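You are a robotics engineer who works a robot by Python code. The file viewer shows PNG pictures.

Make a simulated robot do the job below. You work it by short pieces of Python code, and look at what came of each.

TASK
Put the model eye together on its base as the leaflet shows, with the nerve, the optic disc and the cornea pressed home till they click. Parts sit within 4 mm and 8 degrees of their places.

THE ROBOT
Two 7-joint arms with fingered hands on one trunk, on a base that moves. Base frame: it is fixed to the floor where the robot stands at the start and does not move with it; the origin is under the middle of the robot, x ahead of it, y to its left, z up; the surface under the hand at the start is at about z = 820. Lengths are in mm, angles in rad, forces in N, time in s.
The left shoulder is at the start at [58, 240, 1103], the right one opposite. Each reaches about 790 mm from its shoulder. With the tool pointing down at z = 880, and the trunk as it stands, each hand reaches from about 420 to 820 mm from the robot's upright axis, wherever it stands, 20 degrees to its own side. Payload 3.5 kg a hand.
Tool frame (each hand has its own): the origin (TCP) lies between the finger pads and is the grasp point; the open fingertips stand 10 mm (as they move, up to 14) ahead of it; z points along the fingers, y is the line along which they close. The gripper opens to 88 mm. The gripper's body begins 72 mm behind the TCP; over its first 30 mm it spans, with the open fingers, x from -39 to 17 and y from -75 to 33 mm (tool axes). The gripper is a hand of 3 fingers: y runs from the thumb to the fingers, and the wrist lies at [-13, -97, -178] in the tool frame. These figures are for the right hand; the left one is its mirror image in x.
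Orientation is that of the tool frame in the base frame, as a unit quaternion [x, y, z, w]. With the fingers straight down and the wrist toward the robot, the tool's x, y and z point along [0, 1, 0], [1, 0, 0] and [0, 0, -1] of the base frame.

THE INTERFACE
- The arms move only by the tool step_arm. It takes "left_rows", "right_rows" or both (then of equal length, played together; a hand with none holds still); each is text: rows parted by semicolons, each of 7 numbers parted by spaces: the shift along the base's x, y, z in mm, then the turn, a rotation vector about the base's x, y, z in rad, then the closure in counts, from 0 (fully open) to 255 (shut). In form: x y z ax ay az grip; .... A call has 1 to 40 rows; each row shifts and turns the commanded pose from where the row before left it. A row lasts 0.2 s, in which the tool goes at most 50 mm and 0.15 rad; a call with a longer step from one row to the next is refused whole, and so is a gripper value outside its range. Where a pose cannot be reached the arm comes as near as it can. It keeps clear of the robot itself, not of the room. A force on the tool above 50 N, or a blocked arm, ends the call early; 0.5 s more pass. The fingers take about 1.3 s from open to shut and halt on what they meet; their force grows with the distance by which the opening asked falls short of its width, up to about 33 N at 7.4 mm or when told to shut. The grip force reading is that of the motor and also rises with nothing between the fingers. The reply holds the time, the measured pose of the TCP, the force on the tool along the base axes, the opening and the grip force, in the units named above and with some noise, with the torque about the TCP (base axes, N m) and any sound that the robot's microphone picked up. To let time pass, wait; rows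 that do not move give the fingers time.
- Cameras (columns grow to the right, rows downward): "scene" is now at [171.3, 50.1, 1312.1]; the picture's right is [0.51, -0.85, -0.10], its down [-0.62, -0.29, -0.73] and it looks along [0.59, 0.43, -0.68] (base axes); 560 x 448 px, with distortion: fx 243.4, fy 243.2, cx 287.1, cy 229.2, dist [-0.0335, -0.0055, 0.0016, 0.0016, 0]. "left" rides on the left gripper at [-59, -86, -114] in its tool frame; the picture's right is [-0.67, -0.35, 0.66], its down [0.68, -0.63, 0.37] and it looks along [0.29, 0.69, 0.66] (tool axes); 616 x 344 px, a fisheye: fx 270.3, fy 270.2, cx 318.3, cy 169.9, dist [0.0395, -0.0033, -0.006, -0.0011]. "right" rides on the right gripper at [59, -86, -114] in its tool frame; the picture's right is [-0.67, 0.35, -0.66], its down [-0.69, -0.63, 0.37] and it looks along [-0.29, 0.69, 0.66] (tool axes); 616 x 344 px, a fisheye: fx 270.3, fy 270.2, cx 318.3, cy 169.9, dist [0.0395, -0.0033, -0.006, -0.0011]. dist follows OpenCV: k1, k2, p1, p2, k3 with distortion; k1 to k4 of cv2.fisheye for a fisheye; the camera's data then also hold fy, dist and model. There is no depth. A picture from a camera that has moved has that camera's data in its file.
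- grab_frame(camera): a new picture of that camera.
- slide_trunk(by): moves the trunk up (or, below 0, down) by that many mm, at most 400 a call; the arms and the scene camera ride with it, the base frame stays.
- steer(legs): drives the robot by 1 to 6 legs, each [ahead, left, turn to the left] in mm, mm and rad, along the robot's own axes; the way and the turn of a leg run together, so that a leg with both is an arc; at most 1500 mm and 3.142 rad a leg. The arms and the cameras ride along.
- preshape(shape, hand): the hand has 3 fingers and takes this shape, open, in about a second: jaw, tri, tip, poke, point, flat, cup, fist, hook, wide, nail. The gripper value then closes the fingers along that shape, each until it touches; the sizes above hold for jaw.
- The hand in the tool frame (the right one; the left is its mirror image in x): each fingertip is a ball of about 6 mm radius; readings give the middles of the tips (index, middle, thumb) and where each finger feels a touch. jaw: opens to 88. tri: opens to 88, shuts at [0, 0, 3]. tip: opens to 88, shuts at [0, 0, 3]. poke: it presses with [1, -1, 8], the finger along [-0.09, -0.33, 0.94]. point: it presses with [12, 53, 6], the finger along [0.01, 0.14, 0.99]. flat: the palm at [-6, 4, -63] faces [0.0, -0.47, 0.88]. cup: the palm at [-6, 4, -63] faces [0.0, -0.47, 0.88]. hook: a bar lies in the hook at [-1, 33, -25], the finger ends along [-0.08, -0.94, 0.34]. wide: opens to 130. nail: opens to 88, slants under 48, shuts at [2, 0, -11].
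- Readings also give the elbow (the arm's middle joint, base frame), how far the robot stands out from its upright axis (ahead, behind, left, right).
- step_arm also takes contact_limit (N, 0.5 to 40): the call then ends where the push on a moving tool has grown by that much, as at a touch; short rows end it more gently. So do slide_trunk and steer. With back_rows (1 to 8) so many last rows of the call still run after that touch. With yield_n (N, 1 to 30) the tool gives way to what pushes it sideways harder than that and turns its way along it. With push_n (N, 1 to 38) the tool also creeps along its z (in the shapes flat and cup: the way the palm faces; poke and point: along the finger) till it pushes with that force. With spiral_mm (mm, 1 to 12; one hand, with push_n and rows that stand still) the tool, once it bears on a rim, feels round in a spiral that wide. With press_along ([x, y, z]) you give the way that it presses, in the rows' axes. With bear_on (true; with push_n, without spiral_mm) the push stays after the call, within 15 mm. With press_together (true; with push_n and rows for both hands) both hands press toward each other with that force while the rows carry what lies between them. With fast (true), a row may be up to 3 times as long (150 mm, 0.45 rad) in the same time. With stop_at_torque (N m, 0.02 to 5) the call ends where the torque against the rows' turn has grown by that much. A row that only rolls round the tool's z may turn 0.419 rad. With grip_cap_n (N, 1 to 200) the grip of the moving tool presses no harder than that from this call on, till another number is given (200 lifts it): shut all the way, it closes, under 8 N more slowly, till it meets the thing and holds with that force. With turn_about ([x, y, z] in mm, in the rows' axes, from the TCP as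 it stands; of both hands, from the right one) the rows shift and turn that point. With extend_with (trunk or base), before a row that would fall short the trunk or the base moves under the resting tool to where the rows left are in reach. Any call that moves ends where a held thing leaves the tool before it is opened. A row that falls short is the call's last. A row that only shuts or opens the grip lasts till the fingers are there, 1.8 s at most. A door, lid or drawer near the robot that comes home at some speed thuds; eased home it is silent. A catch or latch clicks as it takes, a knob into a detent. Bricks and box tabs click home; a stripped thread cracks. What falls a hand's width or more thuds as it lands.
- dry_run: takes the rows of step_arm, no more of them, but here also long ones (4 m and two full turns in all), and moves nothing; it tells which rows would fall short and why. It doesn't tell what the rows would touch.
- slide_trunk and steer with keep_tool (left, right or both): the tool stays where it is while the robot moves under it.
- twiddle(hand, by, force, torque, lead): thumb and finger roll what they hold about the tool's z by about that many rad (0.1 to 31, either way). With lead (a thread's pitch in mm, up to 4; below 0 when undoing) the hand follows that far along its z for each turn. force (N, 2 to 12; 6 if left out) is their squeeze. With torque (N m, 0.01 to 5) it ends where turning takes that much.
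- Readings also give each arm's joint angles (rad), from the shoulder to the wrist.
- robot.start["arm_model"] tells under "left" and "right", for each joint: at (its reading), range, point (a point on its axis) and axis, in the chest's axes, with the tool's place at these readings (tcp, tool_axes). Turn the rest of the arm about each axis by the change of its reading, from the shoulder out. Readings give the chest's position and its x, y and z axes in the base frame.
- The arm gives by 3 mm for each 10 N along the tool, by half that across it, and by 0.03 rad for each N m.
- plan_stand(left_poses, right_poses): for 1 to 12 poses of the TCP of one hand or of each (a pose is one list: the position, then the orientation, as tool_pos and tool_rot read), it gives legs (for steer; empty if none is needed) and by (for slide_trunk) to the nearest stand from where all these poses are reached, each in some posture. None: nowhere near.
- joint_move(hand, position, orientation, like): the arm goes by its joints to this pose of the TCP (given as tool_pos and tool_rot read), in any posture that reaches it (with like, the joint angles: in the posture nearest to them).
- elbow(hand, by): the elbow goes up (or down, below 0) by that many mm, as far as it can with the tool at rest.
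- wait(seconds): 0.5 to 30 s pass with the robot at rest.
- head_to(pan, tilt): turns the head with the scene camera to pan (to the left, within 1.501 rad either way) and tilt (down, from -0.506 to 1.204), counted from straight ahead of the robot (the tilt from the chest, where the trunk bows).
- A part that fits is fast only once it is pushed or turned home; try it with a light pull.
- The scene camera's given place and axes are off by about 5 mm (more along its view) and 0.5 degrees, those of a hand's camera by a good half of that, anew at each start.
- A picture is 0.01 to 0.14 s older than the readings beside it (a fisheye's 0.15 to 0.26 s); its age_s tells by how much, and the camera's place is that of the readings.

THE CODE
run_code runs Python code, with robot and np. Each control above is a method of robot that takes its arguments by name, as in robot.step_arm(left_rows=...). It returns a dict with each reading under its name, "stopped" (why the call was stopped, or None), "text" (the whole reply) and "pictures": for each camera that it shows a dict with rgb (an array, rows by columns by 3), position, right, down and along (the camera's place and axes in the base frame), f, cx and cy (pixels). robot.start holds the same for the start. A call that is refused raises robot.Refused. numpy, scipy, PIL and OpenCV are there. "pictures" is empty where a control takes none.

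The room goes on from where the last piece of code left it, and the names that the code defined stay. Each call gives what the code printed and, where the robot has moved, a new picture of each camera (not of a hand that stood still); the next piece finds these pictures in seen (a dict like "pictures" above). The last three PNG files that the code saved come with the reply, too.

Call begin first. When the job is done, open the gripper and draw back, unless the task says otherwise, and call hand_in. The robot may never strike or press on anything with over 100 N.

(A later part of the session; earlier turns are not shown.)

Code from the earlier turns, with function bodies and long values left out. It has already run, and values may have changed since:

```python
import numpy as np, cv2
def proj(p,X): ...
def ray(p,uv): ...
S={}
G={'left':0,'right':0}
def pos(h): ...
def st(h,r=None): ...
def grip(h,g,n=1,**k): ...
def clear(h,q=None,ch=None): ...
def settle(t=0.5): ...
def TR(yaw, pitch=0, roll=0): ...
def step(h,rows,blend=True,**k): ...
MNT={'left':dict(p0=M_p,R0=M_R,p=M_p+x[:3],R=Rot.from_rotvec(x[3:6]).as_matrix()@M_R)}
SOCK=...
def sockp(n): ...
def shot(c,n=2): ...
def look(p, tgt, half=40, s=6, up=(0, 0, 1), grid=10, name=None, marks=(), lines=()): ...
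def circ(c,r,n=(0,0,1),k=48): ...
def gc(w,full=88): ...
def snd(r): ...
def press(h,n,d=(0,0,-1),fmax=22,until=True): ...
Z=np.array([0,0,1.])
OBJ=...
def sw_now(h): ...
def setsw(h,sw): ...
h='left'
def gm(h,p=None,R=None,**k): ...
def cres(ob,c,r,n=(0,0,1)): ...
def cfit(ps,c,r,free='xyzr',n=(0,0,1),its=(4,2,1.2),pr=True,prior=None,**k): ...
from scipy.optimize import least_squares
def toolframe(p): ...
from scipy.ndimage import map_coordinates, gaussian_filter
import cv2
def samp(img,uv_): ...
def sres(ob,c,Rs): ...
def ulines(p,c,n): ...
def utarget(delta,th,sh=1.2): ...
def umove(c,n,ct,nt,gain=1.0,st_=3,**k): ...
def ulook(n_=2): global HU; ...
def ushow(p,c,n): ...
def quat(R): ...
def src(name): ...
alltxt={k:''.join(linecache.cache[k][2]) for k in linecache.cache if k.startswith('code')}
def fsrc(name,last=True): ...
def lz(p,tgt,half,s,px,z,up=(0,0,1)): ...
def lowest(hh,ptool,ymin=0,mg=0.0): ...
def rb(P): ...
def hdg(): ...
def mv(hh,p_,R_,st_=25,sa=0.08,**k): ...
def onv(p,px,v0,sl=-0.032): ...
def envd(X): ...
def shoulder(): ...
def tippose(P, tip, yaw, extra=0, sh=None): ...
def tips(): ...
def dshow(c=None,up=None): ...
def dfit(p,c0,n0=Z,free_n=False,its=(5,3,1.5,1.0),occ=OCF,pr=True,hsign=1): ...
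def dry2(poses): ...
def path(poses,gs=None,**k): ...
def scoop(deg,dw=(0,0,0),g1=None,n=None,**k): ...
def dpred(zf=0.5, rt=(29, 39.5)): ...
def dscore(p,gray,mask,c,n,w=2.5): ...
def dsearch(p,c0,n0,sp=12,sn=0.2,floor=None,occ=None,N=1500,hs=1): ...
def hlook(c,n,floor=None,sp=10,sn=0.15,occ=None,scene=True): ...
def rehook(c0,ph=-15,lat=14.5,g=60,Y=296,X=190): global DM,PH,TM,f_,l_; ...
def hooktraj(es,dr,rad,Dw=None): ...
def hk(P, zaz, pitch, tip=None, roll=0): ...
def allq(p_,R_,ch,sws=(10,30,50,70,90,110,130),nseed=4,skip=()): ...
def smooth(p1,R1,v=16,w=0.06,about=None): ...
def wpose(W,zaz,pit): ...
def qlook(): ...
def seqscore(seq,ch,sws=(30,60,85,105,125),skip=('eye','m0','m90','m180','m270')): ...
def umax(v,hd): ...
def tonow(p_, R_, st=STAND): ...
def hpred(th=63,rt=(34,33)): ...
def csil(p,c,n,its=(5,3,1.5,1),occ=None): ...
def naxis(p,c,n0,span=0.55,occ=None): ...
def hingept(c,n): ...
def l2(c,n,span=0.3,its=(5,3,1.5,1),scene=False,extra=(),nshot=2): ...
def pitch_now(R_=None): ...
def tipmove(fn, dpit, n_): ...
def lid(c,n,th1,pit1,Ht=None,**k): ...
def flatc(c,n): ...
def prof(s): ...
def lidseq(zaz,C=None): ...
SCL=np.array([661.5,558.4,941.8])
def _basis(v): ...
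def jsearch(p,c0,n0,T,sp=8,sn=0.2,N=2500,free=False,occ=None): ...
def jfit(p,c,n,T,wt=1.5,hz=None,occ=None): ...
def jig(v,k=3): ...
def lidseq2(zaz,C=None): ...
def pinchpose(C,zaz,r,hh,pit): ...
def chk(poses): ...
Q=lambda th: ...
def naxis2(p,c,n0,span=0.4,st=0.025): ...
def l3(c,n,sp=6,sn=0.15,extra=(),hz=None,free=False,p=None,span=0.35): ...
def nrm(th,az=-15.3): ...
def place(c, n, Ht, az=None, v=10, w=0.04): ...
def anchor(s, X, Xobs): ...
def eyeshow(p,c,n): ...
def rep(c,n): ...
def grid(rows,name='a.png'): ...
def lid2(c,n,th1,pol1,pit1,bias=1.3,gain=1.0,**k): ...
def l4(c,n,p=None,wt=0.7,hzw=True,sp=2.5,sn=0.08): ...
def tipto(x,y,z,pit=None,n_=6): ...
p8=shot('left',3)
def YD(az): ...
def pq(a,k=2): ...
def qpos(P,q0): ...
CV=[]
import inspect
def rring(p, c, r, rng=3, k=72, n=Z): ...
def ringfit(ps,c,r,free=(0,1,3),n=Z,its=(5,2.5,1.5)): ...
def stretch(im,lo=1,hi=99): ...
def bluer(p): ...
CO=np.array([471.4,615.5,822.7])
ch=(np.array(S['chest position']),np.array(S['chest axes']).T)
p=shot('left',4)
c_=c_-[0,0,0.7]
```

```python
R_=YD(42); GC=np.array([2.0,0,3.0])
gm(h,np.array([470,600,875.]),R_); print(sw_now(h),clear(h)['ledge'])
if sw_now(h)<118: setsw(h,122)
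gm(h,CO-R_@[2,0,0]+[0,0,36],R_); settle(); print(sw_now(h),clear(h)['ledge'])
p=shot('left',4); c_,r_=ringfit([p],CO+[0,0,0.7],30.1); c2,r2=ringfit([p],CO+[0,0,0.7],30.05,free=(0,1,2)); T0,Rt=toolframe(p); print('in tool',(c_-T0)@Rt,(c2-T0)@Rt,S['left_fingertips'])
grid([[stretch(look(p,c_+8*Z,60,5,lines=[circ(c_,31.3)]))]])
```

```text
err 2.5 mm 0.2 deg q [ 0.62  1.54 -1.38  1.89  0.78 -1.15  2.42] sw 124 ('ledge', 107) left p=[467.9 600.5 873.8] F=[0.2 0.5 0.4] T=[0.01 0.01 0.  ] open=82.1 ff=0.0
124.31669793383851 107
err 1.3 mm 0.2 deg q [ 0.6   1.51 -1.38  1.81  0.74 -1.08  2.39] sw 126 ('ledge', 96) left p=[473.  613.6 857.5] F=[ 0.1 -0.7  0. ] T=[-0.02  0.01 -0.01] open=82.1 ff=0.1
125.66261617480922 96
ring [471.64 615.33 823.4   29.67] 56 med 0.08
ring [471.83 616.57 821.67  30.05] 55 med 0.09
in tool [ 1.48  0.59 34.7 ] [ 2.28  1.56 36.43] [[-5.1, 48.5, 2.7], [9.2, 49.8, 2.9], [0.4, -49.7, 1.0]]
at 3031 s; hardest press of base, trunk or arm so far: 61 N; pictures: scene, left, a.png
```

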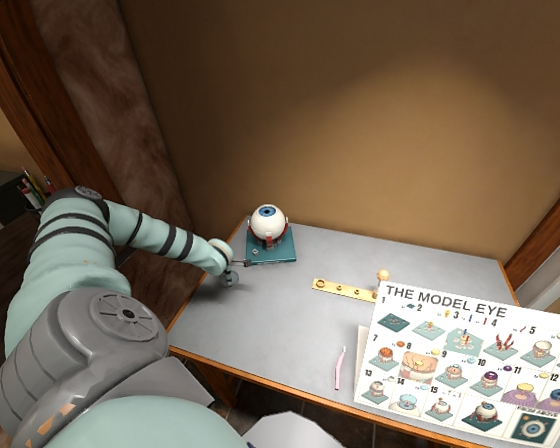

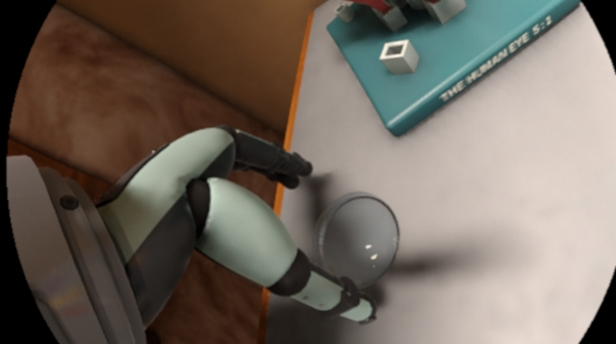

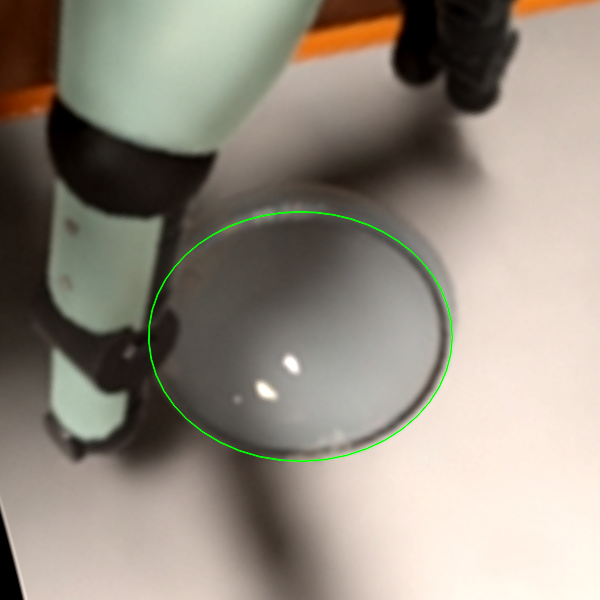

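```python
RC=TR(42,1.0,0)
grip(h,gc(75)); print(S['left_fingertips'])
tp=np.array([471.7,615.8,0])-RC@[1.8,0,0]*[1,1,0]
mv(h,tp+[0,0,836],RC,st_=6); settle(); f0=np.array(S['left_mean force']); print(pos(h),f0,sw_now(h),clear(h)['ledge'])
for i in range(7):
    step(h,[[0,0,-1.2,0,0,0,G[h]]]); settle(); f=np.array(S['left_mean force'])-f0; print(pos(h),f,S['left_touch'])
    if f[2]>1.0: break
```

```text
left p=[472.9 613.5 857.5] F=[-0.6 -0.7 -0.3] T=[ 0.02 -0.02 -0.02] open=76.4 ff=0.0
[[-4.1, 40.3, 5.5], [9.2, 43.0, 3.0], [-0.3, -45.1, 2.0]]
left p=[473.9 615.  837.9] F=[ 0.   0.4 -0.4] T=[-0.01  0.03  0.03] open=76.4 ff=0.1
[ 0.62  1.48 -1.44  1.77  0.67 -1.06  2.46]
[473.9 614.7 838. ] [0.22 0.14 0.3 ] 127.53969492839708 88
[473.7 614.5 837. ] [-0.16 -0.26 -0.25] [None, [9.5, 21.7, 0.8], None]
[474.2 614.1 834.3] [ 0.12 -0.25 -0.43] [None, [9.5, 21.7, 0.8], None]
[473.7 614.6 833.1] [-0.4   0.13 -0.74] [None, [9.5, 21.7, 0.8], None]
[473.3 614.3 832.8] [ 0.28  0.16 -0.14] [None, [9.5, 21.7, 0.8], None]
[473.3 614.9 830.8] [-0.22 -0.28 -0.08] [None, [9.5, 21.7, 0.8], None]
[474.3 614.5 830.1] [-0.25 -0.18 -0.57] [None, [9.5, 21.7, 0.8], None]
[474.  614.  828.6] [-0.17  0.1   0.35] [None, [9.2, 44.4, 10.1], [-0.3, -44.4, 7.5]]
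at 3043 s; hardest press of base, trunk or arm so far: 61 N; pictures: scene, left
```

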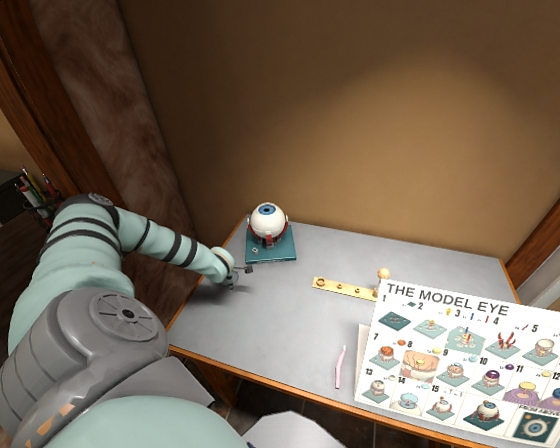

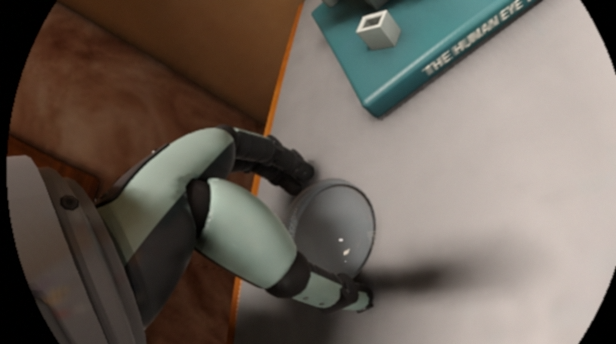

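```python
print(S['left_fingertips'],tips())
step(h,[[0,0,0.8,0,0,0,G[h]]]); settle(); print(pos(h),S['left_touch'])
r=grip(h,255,grip_cap_n=6); settle(); print(S['left_fingertips'],S['left_touch'],S['left_mean force'],S['left_opening'])
p=shot('left',4); c_,r_=ringfit([p],CO+[0,0,-1],30.05,free=(0,1,2)); T0,Rt=toolframe(p); print('in tool',(c_-T0)@Rt)
grid([[stretch(look(p,c_+8*Z,55,5.5,lines=[circ(c_,31.3)]))]])
```

```text
[[-4.8, 44.2, 2.9], [9.2, 43.0, 3.0], [-0.1, -44.6, 2.1]] [[510.17 639.93 826.51]
 [499.94 649.56 826.31]
 [440.88 584.19 825.71]]
[473.4 615.5 828.4] [None, None, [0.4, -44.0, 8.5]]
left p=[473.  615.2 828.8] F=[-0.4  0.2  2.1] T=[-0.06  0.03 -0.02] open=57.8 ff=0.1
[[-5.1, 34.3, 3.8], [10.4, 34.0, 3.9], [0.1, -37.2, 1.8]] [[-5.1, 30.0, 2.8], [7.9, 29.8, 2.7], [-0.2, -35.3, 4.9]] [-0.77, -0.28, 1.63] 58.2
ring [471.54 614.95 820.41  30.05] 51 med 0.22
in tool [ 1.5  -0.5   8.98]
at 3046 s; hardest press of base, trunk or arm so far: 61 N; pictures: scene, left, a.png
```

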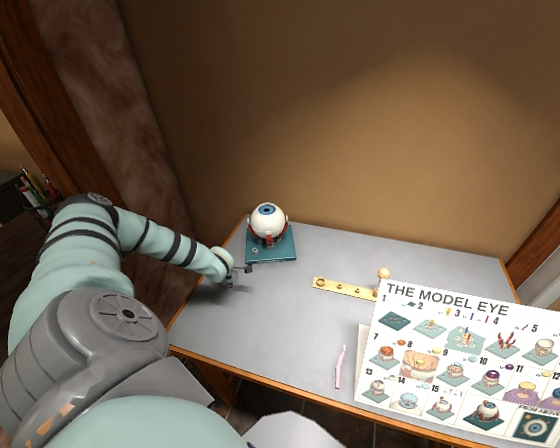

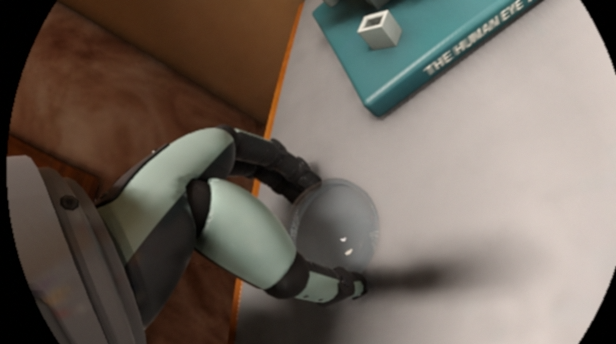

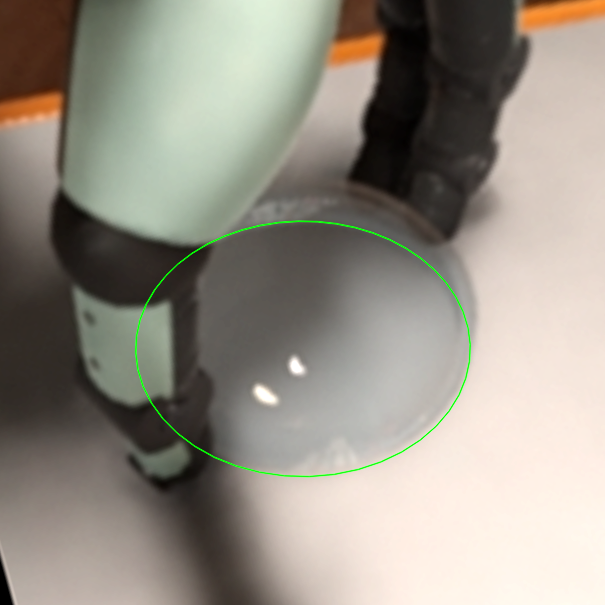

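```python
step(h,[[0,0,2,0,0,0,255]]*5); settle(); print(pos(h),S['left_fingertips'],S['left_touch'],S['left_mean force'],S['left_opening'])
pa=shot('left',4)
r=step(h,[[10,0,0,0,0,0,255],[-10,0,0,0,0,0,255],[0,-10,0,0,0,0,255],[0,10,0,0,0,0,255],[0,0,8,0,0,0,255],[0,0,-8,0,0,0,255]]); st(h,r); settle(2); print(pos(h),S['left_fingertips'],S['left_touch'],S['left_mean force'],S['left_opening'])
pb=shot('left',4)
def cshow(p,ct=(1.5,-0.8,8.6),n=(0,0,-1),half=50,s=5.5,ln_=True,extra=()):
    T0,Rt=toolframe(p); c_=T0+Rt@np.array(ct,float); n_=Rt@np.array(n,float)
    return stretch(look(p,c_+8*n_,half,s,lines=([circ(c_,31.0,n_),circ(c_+8*n_,31.0,n_)] if ln_ else [])+list(extra)))
grid([[cshow(pa,ln_=False),cshow(pb)]])
```

```text
[473.4 614.7 838.5] [[-5.4, 33.7, 3.6], [8.8, 34.5, 2.2], [-1.5, -36.3, 3.0]] [[-4.6, 29.5, 2.8], [8.3, 29.8, 3.4], [-0.8, -31.7, 2.0]] [0.04, -0.01, -0.39] 58.6
left p=[473.1 613.6 840.6] F=[-0.1  0.3 -1.4] T=[-0.02  0.   -0.01] open=58.6 ff=6.3
[473.1 613.6 840.5] [[-5.4, 33.7, 3.6], [9.8, 35.3, 3.9], [0.3, -35.8, 3.2]] [[-4.8, 30.8, 2.4], [8.1, 30.1, 3.2], [-0.1, -32.3, 2.4]] [-0.11, -0.19, -0.11] 58.6
at 3052 s; hardest press of base, trunk or arm so far: 61 N; pictures: scene, left, a.png
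```

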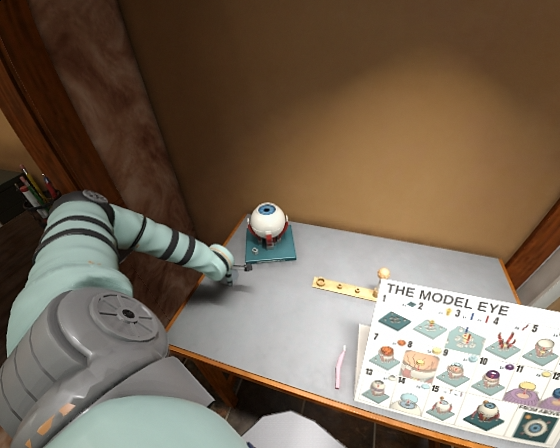

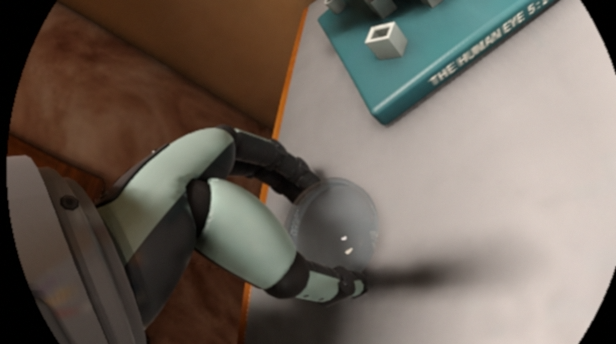

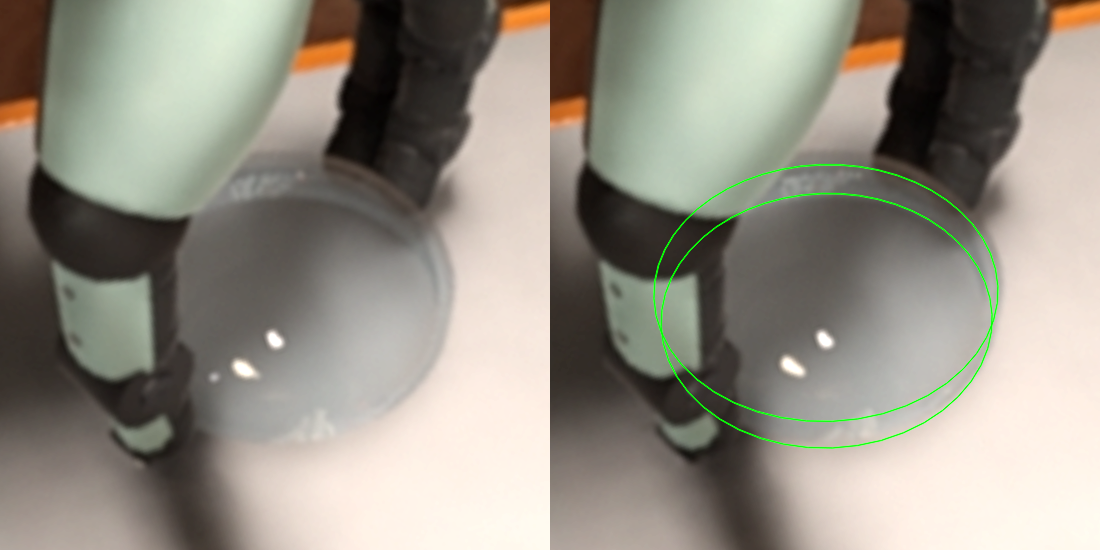

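```python
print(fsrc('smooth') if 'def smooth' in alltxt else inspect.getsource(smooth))
print(fsrc('mkrows'))
mv(h,np.array([500,560,880.]),RC,st_=10); print(sw_now(h),clear(h)['ledge'],S['left_opening'])
mv(h,np.array([520,545,960.]),RC,st_=12); print(sw_now(h),clear(h)['ledge'],S['left_opening'])
mv(h,np.array([545,535,1035.]),RC,st_=12); settle(); print(sw_now(h),clear(h)['ledge'],S['left_opening'],S['left_touch'])
pe=shot('left',3); grid([[look(pe,SCL+30*Z,80,3.5),cshow(pe)]])
```

```text
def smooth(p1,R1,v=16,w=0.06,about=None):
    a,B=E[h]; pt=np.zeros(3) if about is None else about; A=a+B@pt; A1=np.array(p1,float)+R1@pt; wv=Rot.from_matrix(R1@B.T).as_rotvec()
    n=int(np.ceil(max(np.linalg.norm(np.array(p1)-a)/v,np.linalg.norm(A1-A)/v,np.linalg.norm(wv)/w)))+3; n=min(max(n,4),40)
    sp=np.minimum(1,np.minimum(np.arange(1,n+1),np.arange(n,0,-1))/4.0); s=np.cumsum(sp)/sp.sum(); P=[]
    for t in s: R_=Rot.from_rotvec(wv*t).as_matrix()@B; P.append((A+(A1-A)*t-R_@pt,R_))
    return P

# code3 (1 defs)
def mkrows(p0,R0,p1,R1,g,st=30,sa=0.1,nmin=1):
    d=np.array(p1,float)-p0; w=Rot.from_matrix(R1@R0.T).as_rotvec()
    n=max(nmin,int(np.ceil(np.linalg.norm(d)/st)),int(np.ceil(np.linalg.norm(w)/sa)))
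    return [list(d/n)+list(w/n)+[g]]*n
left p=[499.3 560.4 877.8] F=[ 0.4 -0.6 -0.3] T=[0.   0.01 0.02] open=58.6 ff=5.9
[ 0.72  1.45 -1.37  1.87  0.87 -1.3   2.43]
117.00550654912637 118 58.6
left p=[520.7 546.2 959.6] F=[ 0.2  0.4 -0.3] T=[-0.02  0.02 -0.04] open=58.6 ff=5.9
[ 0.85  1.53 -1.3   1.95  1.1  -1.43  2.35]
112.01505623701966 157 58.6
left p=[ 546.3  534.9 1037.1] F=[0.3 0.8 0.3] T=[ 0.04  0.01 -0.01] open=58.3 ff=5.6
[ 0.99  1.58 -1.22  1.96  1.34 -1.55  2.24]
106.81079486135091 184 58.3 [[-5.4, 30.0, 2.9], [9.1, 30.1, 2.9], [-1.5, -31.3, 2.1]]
at 3059 s; hardest press of base, trunk or arm so far: 61 N; pictures: scene, left, a.png
```

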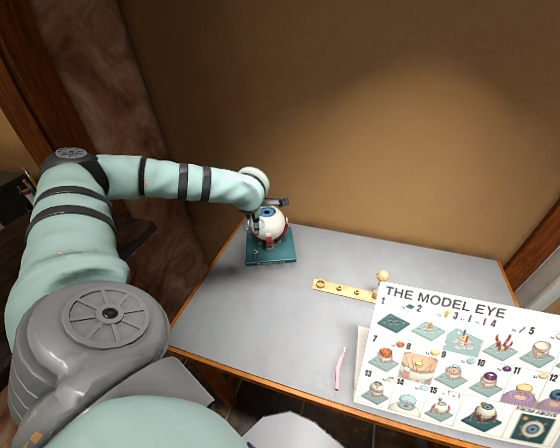

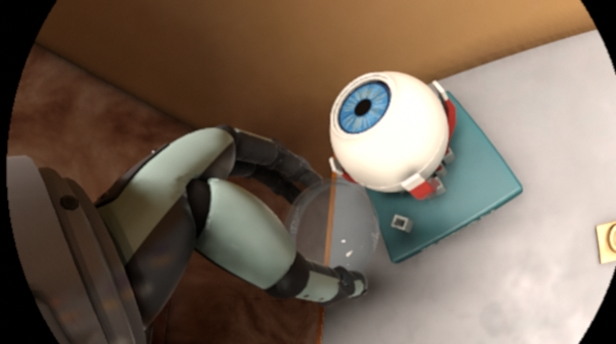

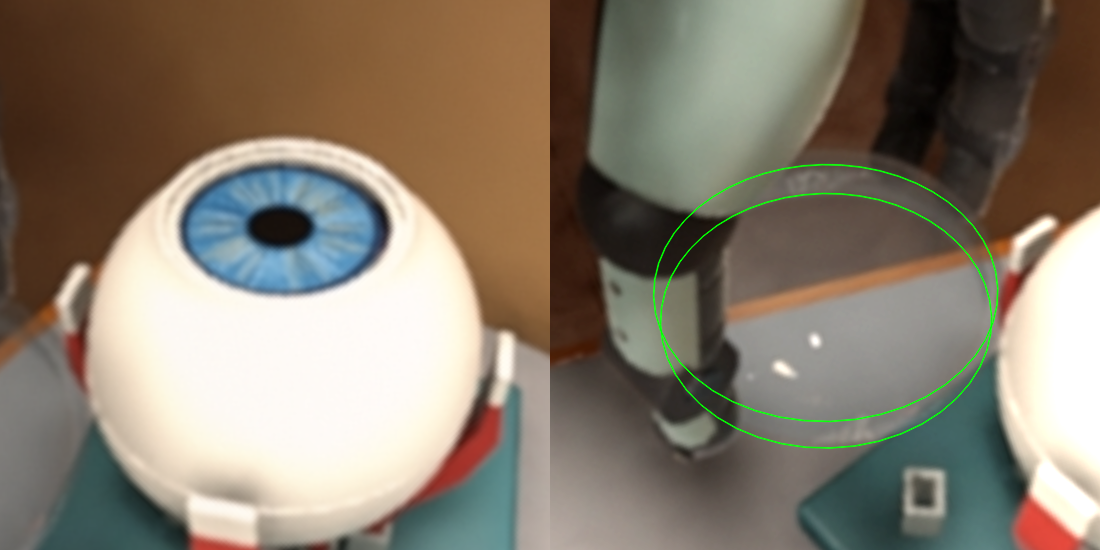

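```python
CT=np.array([1.7,-0.7,8.0])
HC=np.array([663.5,560.0,989.5])
def holefit(p,c,r=29.1,free='xyz',**k):
    occ=OCC_C
    return cfit([p],c,r,free,its=(3.5,2,1.2),occ=occ,sign=1,k=90,**k)
OCC_C=np.array([[0,150],[100,205],[170,135],[235,122],[300,155],[330,185],[300,200],[270,190],[296,250],[368,275],[368,300],[300,305],[270,296],[200,255],[150,344],[0,344]],np.float32)
c1,_,_=holefit(pe,HC); c1b,_,_=holefit(pe,HC,free='xyr')
mv(h,np.array([610,548,1028.]),RC,st_=10); settle(); pf=shot('left',3); c2,_,_=holefit(pf,HC)
mv(h,HC-RC@CT+[0,0,24],RC,st_=8); settle(); pg=shot('left',4); c3,_,_=holefit(pg,HC); print(sw_now(h))
ca,ra,na=cfit([pe,pf,pg],HC,29.1,'xyzrab',its=(3,2,1.2),occ=OCC_C,sign=1,k=90)
grid([[look(pf,c2,50,5.5,lines=[circ(c2,29.1)]),look(pg,c3,50,5.5,lines=[circ(c3,29.1)])]])
```

```text
cfit c [666.35 561.2  988.79] r 29.10 tilt [0. 0.] n 90 med 0.11
cfit c [665.73 560.65 989.5 ] r 28.98 tilt [0. 0.] n 90 med 0.10
left p=[ 609.7  545.8 1027.3] F=[-0.7  0.4 -0.2] T=[ 0.    0.02 -0.03] open=58.4 ff=5.3
[ 1.01  1.43 -1.2   1.65  1.32 -1.47  2.05]
cfit c [664.92 559.9  989.98] r 29.10 tilt [0. 0.] n 85 med 0.11
left p=[ 663.7  560.7 1021.7] F=[-0.8 -0.4 -0.4] T=[ 0.04  0.01 -0.01] open=58.1 ff=5.9
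[ 1.08  1.29 -1.23  1.34  1.31 -1.38  1.85]
cfit c [665.1  559.37 990.55] r 29.10 tilt [0. 0.] n 68 med 0.10
101.18678542439251
cfit c [665.05 559.8  990.17] r 29.18 tilt [0.64 0.23] n 243 med 0.12
at 3065 s; hardest press of base, trunk or arm so far: 61 N; pictures: scene, left, a.png
```

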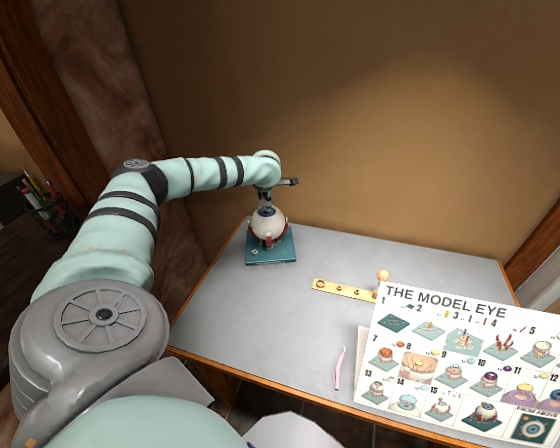

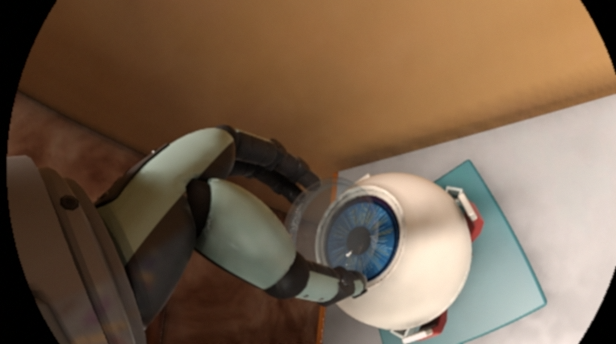

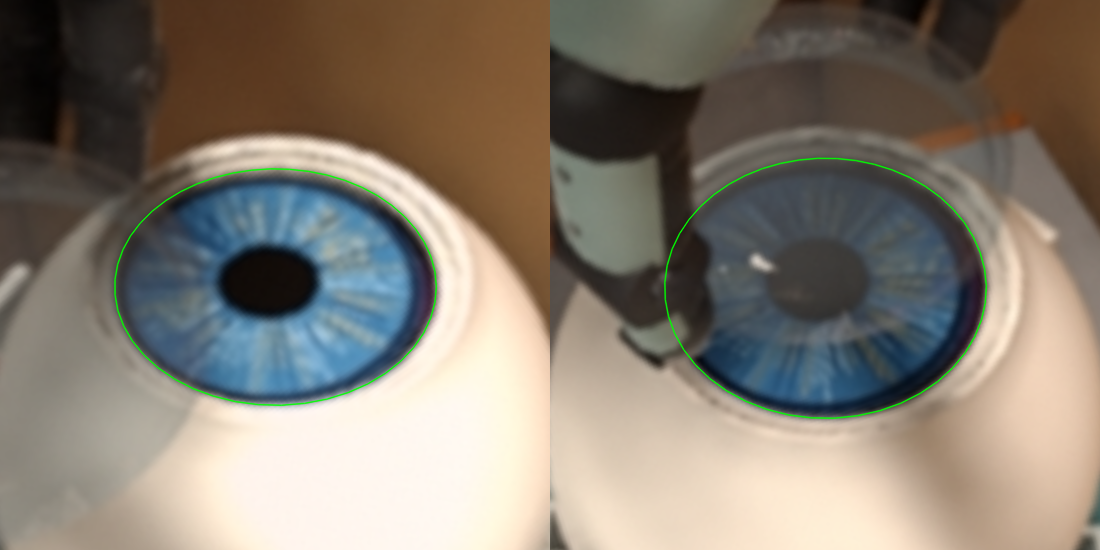

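```python
HC=np.array([665.05,559.6,990.2])
def cerr(pr=True):
    settle(); p=shot('left',3); T0,Rt=toolframe(p); c,_,_=holefit(p,HC,free='xyz',pr=False); c2,_,_=holefit(p,HC,free='xy',pr=False); f=T0+Rt@CT
    e=(c+c2)/2-f
    if pr: print('hole-foot',c-f,c2-f,'F',S['left_mean force'],'open',S['left_opening'])
    return p,e,(c+c2)/2
mv(h,HC-RC@CT+[0,0,9],RC,st_=4)
for i in range(3):
    p,e,c=cerr()
    if np.linalg.norm(e[:2])<0.5: break
    step(h,[[e[0],e[1],0,0,0,0,255]])
grid([[cshow(p,CT,extra=[circ(c,29.1)]),cshow(p,CT,ln_=False)]])
```

```text
left p=[ 666.5  559.8 1007.9] F=[ 0.1 -0.2 -0.6] T=[ 0.03  0.01 -0.02] open=58.1 ff=5.4
[ 1.06  1.26 -1.23  1.31  1.3  -1.34  1.84]
hole-foot [ 0.07 -1.15 -9.45] [ 0.06 -1.21 -9.38] F [-0.49, -0.04, -0.32] open 58.1
hole-foot [-0.71  0.05 -8.78] [-0.4   0.63 -9.61] F [-0.1, 0.63, -0.04] open 58.1
hole-foot [ 0.32  0.55 -8.85] [ 0.63  1.16 -9.73] F [-0.15, -0.01, -0.01] open 58.1
at 3071 s; hardest press of base, trunk or arm so far: 61 N; pictures: scene, left, a.png
```

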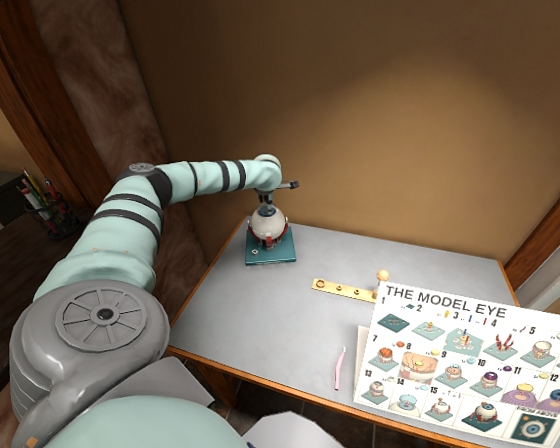

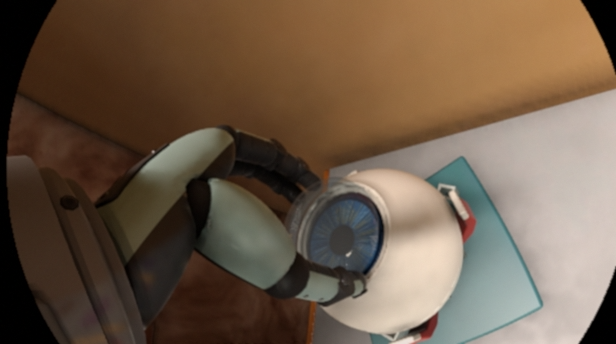

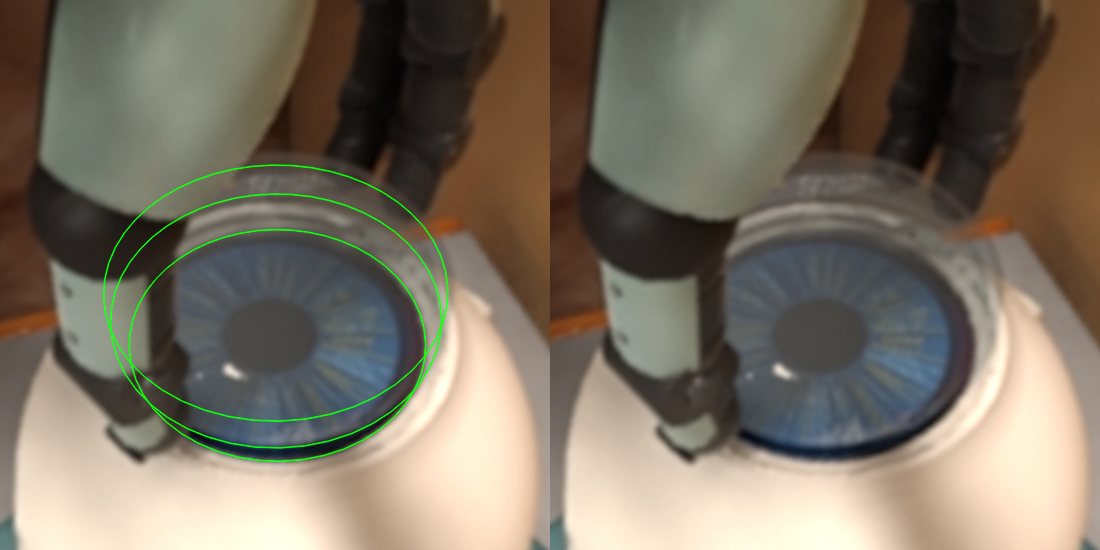

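```python
step(h,[[0,0,-1.5,0,0,0,255]]*2)
p,e,c=cerr()
if np.linalg.norm(e[:2])>0.5: step(h,[[0.8*e[0],0.8*e[1],0,0,0,0,255]])
f0=np.array(S['left_mean force'])
for i in range(7):
    r=step(h,[[0,0,-1.2,0,0,0,255]]); p,e,c=cerr(); f=np.array(S['left_mean force']); print('   ',pos(h),snd(r),S['left_touch'])
    if f[2]>1.3: break
grid([[cshow(p,CT,extra=[circ(c,29.1)]),cshow(p,CT,ln_=False)]])
```

```text
hole-foot [-0.38 -0.69 -5.46] [-0.21 -0.36 -5.92] F [0.23, 0.16, 0.11] open 58.1
hole-foot [-1.01 -0.15 -4.17] [-0.5   0.83 -5.62] F [0.28, 0.11, 0.16] open 58.1
    [ 666.5  557.6 1002.9] [] [[-4.3, 29.9, 2.9], [8.1, 30.4, 2.6], [0.3, -31.8, 2.0]]
hole-foot [-1.08 -0.14 -3.15] [-0.79  0.47 -3.97] F [-0.16, -0.28, 0.29] open 58.1
    [ 667.   557.9 1001.6] [] [[-4.4, 30.2, 3.7], [7.0, 29.9, 2.6], [0.2, -32.2, 2.2]]
hole-foot [-0.94  0.42 -2.18] [-0.82  0.71 -2.58] F [0.06, -0.19, 0.27] open 58.1
    [ 667.3  558.2 1000.8] [] [[-5.4, 30.6, 3.0], [8.3, 30.4, 3.3], [0.0, -32.0, 2.3]]
hole-foot [-0.73 -0.12 -1.02] [-0.37  0.56 -2.  ] F [-0.25, 0.03, 0.84] open 57.7
    [ 667.2  558.4 1000.2] [] [[-5.0, 29.9, 2.9], [7.6, 30.1, 3.3], [0.2, -32.7, 2.5]]
hole-foot [-0.57 -0.35 -0.24] [-0.23  0.32 -1.28] F [0.2, -0.63, 1.45] open 55.1
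    [666.1 558.4 999.5] [] [[-4.7, 29.1, 2.7], [7.8, 31.2, 3.7], [-0.2, -32.8, 3.1]]
at 3081 s; hardest press of base, trunk or arm so far: 61 N; pictures: scene, left, a.png
```

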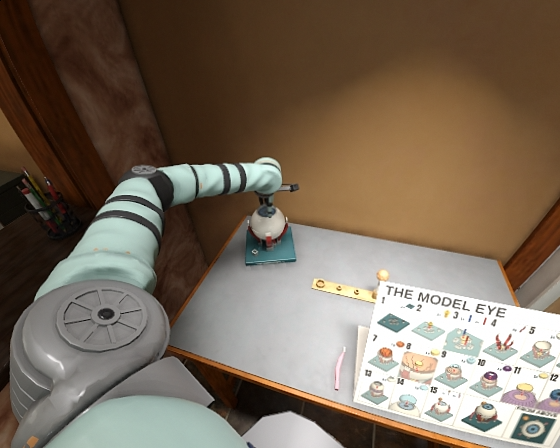

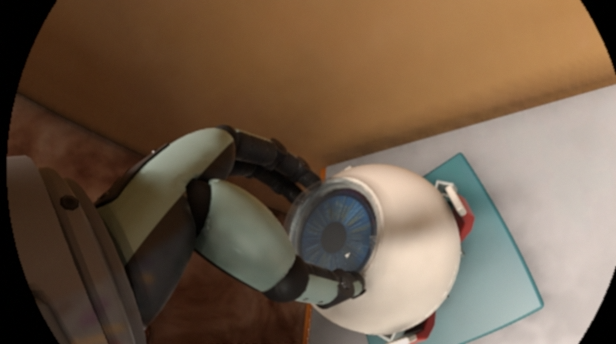

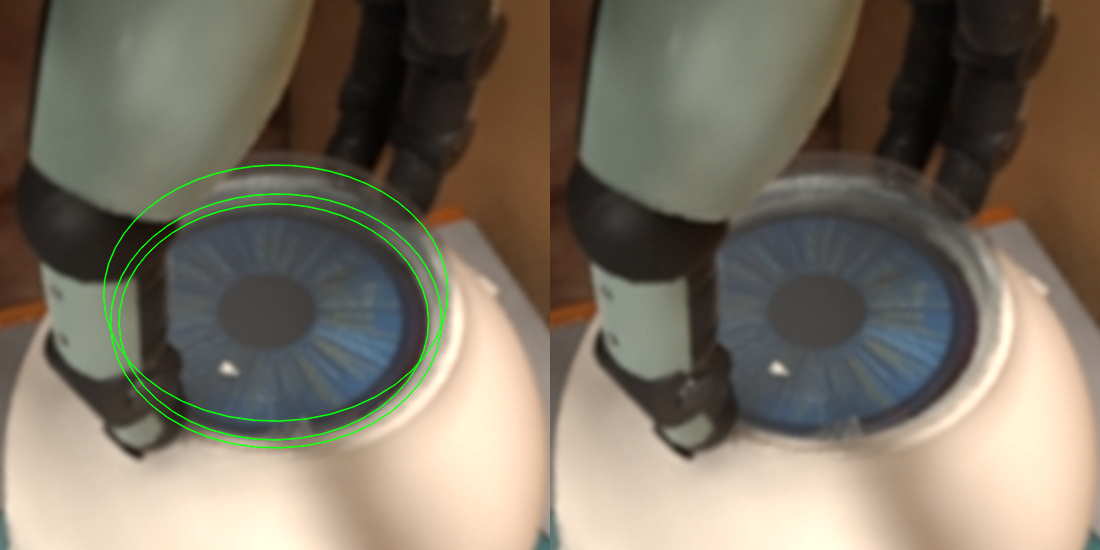

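```python
r=grip(h,gc(74)); settle(); print(S['left_mean force']); p1=shot('left',3)
step(h,[[0,0,4,0,0,0,G[h]]]*8); settle(); p2=shot('left',4); c,_,_=holefit(p2,HC); s=shot('scene',4)
grid([[look(p1,c+6*Z,45,4.1),look(p2,c+6*Z,45,4.1),look(s,c+6*Z,45,4.1)],[look(p1,c+6*Z,45,4.1,lines=[circ(c,31.3),circ(c+8*Z,31.3)]),look(p2,c+6*Z,45,4.1,lines=[circ(c,31.3),circ(c+8*Z,31.3)]),look(bluer(p2),c+6*Z,45,4.1)]])
```

```text
left p=[666.5 558.9 998.6] F=[ 0.2  0.  -0.2] T=[ 0.01 -0.01 -0.02] open=71.4 ff=0.0
[0.18, -0.11, -0.2]
cfit c [664.65 558.79 990.41] r 29.10 tilt [0. 0.] n 61 med 0.11
at 3087 s; hardest press of base, trunk or arm so far: 61 N; pictures: scene, left, a.png
```

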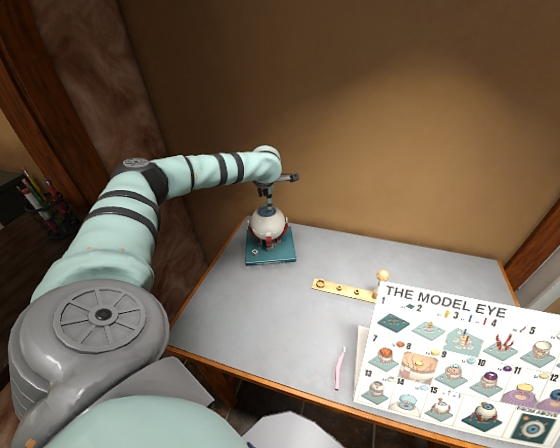

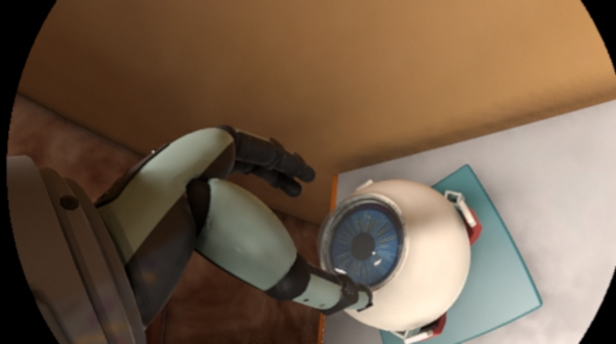

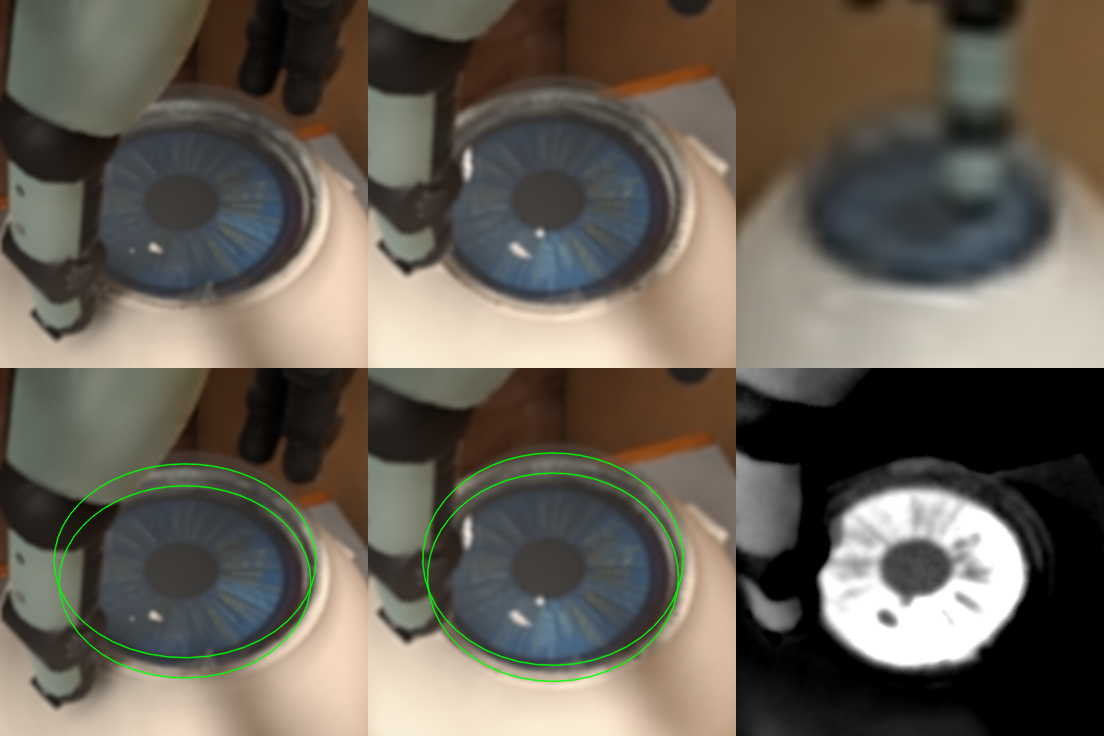

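```python
R_=YD(42)
grip(h,255,grip_cap_n=200); print(S['left_fingertips'],pos(h))
mv(h,np.array([664.8,559.1,1029])-R_@[1.5,0,0],R_,st_=4); settle(); f0=np.array(S['left_mean force'])
for i in range(14):
    r=step(h,[[0,0,-1.3,0,0,0,255]]); settle(); f=np.array(S['left_mean force'])-f0; print(pos(h),f,snd(r))
    if f[2]>1.5: break
p=shot('left',3); grid([[look(p,HC+10*Z,55,5)]])
```

```text
left p=[ 666.7  558.3 1030.3] F=[0.  0.3 0.2] T=[ 0.    0.02 -0.01] open=0.0 ff=7.7
[[-5.0, 3.3, 3.2], [9.2, 2.8, 4.0], [-0.8, -7.2, 2.7]] [ 666.7  558.3 1030.3]
left p=[ 664.6  558.3 1028.7] F=[ 0.  -0.9  0.5] T=[-0.01 -0.03 -0.01] open=0.0 ff=32.2
[ 1.09  1.29 -1.21  1.32  1.35 -1.4   1.82]
[ 665.3  558.4 1028.1] [0.04 0.02 0.07] []
[ 665.8  559.1 1027.1] [-0.26 -0.47  0.27] []
[ 667.5  559.5 1026.5] [ 0.05 -0.02  0.22] []
[ 664.4  558.5 1024.8] [-0.59 -0.38 -0.23] []
[ 666.7  559.3 1022.6] [-0.27 -0.01  0.22] []
[ 665.9  558.7 1021.5] [-0.04 -0.13 -0.06] []
[ 664.9  558.3 1020.1] [ 0.46  0.07 -0.06] []
[ 666.4  559.  1019.9] [0.04 0.21 0.98] []
[ 666.3  558.8 1019.7] [0.44 0.09 1.78] []
at 3101 s; hardest press of base, trunk or arm so far: 61 N; pictures: scene, left, a.png
```

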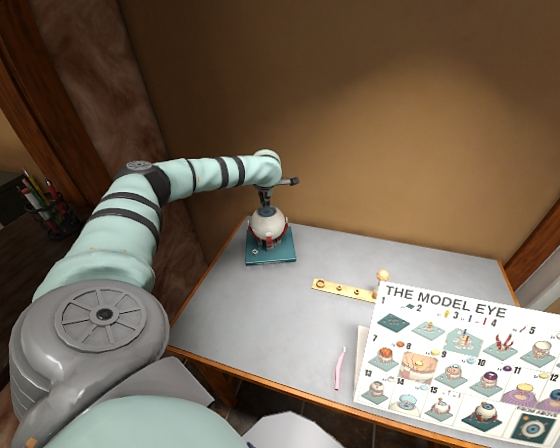

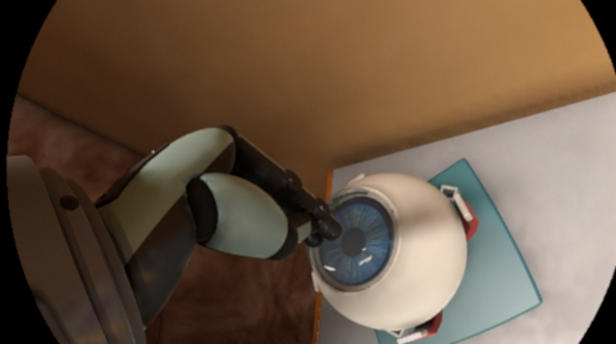

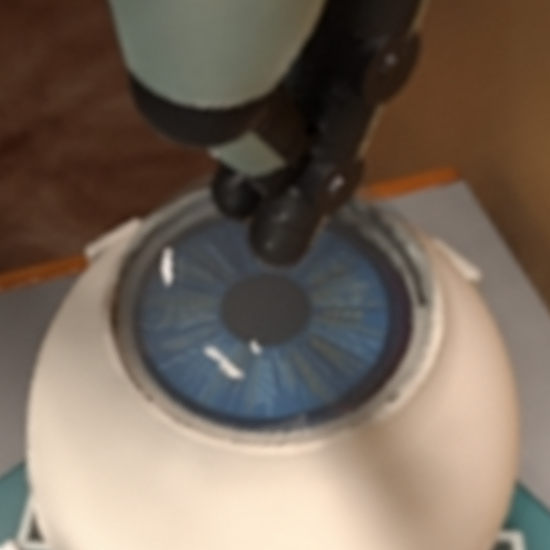

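```python
ok=press(h,14,(0,0,-1.0),fmax=20); print(ok,S['left_fingertips'])
p=shot('left',3); grid([[look(p,HC+10*Z,55,5)]])
```

```text
left p=[ 667.   560.7 1019.5] F=[-0.4 -1.   2.8] T=[-0.01  0.02  0.  ] open=0.0 ff=33.0 ['heard: snap']
True [[-3.8, -5.7, -0.2], [9.2, 0.6, 1.0], [1.0, 7.8, -3.5]]
at 3102 s; hardest press of base, trunk or arm so far: 61 N; pictures: scene, a.png
```

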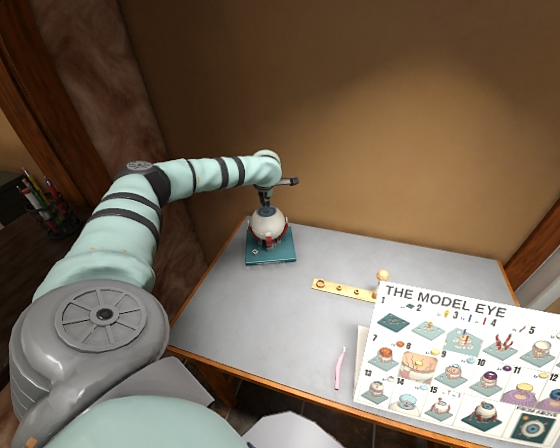

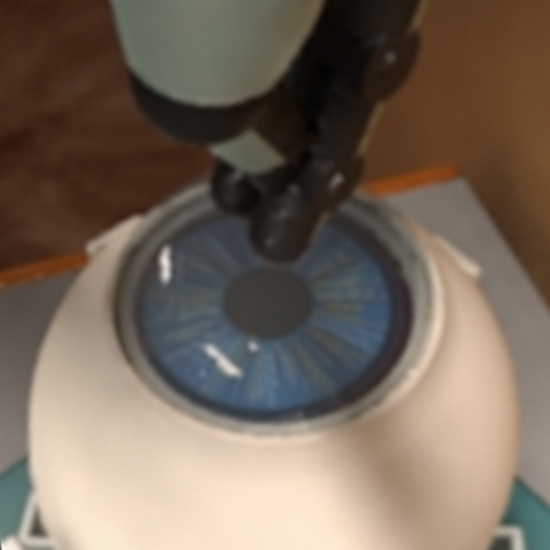

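```python
r=step(h,[[0,0,3,0,0,0,255]]*5); st(h,r); grip(h,0); OBJ['eye']=([662.7,559.3],60,1013)
EV=[]
for P_,az in (((700,580,1060),42),((670,620,1070),20),((640,520,1070),60)):
    mv(h,np.array(P_,float),YD(az),st_=15); settle(); EV.append(shot('left',4)); print(sw_now(h),min(clear(h).items(),key=lambda x:x[1]))
print(list(SOCK), [sockp(n).round(1) for n in SOCK])
grid([[look(p,SCL+10*Z,105,1.75) for p in EV]])
```

```text
left p=[ 665.4  560.  1032.9] F=[ 0.3 -0.9  0. ] T=[-0.01 -0.01  0.04] open=0.0 ff=32.8
left p=[ 665.4  559.7 1032.7] F=[0.4 0.3 0.6] T=[ 0.02  0.03 -0.04] open=85.7 ff=0.1
left p=[ 700.6  578.4 1058.1] F=[ 0.4 -0.9  0.7] T=[-0.02  0.03  0.  ] open=85.7 ff=0.0
[ 1.15  1.21 -1.16  1.08  1.41 -1.39  1.61]
95.85891230262659 ('eye', 117)
left p=[ 670.1  620.8 1070.4] F=[-0.3  0.3 -0.4] T=[-0.01  0.    0.  ] open=85.7 ff=0.1
[ 1.    1.43 -1.07  1.22  1.52 -1.08  1.05]
98.9003433776299 ('eye', 130)
left p=[ 640.5  518.9 1071.7] F=[-0.2 -0.1  1.2] T=[-0.03 -0.01 -0.01] open=85.7 ff=0.1
[ 1.2   1.26 -1.23  1.44  1.56 -1.86  2.36]
97.66789403991258 ('eye', 131)
['c', 'v', 'a', 'm0', 'm90', 'm180', 'm270', 'p1', 'p2', 'g'] [array([662.7, 559.3, 857.8]), array([669.3, 583.4, 857.8]), array([656.1, 535.1, 857.8]), array([693.1, 576.6, 859.6]), array([645.4, 589.7, 859.6]), array([632.3, 541.9, 859.6]), array([680.1, 528.9, 859.6]), array([735.9, 539.3, 859.6]), array([589.5, 579.3, 859.6]), array([685.9, 644.1, 857.8])]
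at 3113 s; hardest press of base, trunk or arm so far: 61 N; pictures: scene, left, a.png
```

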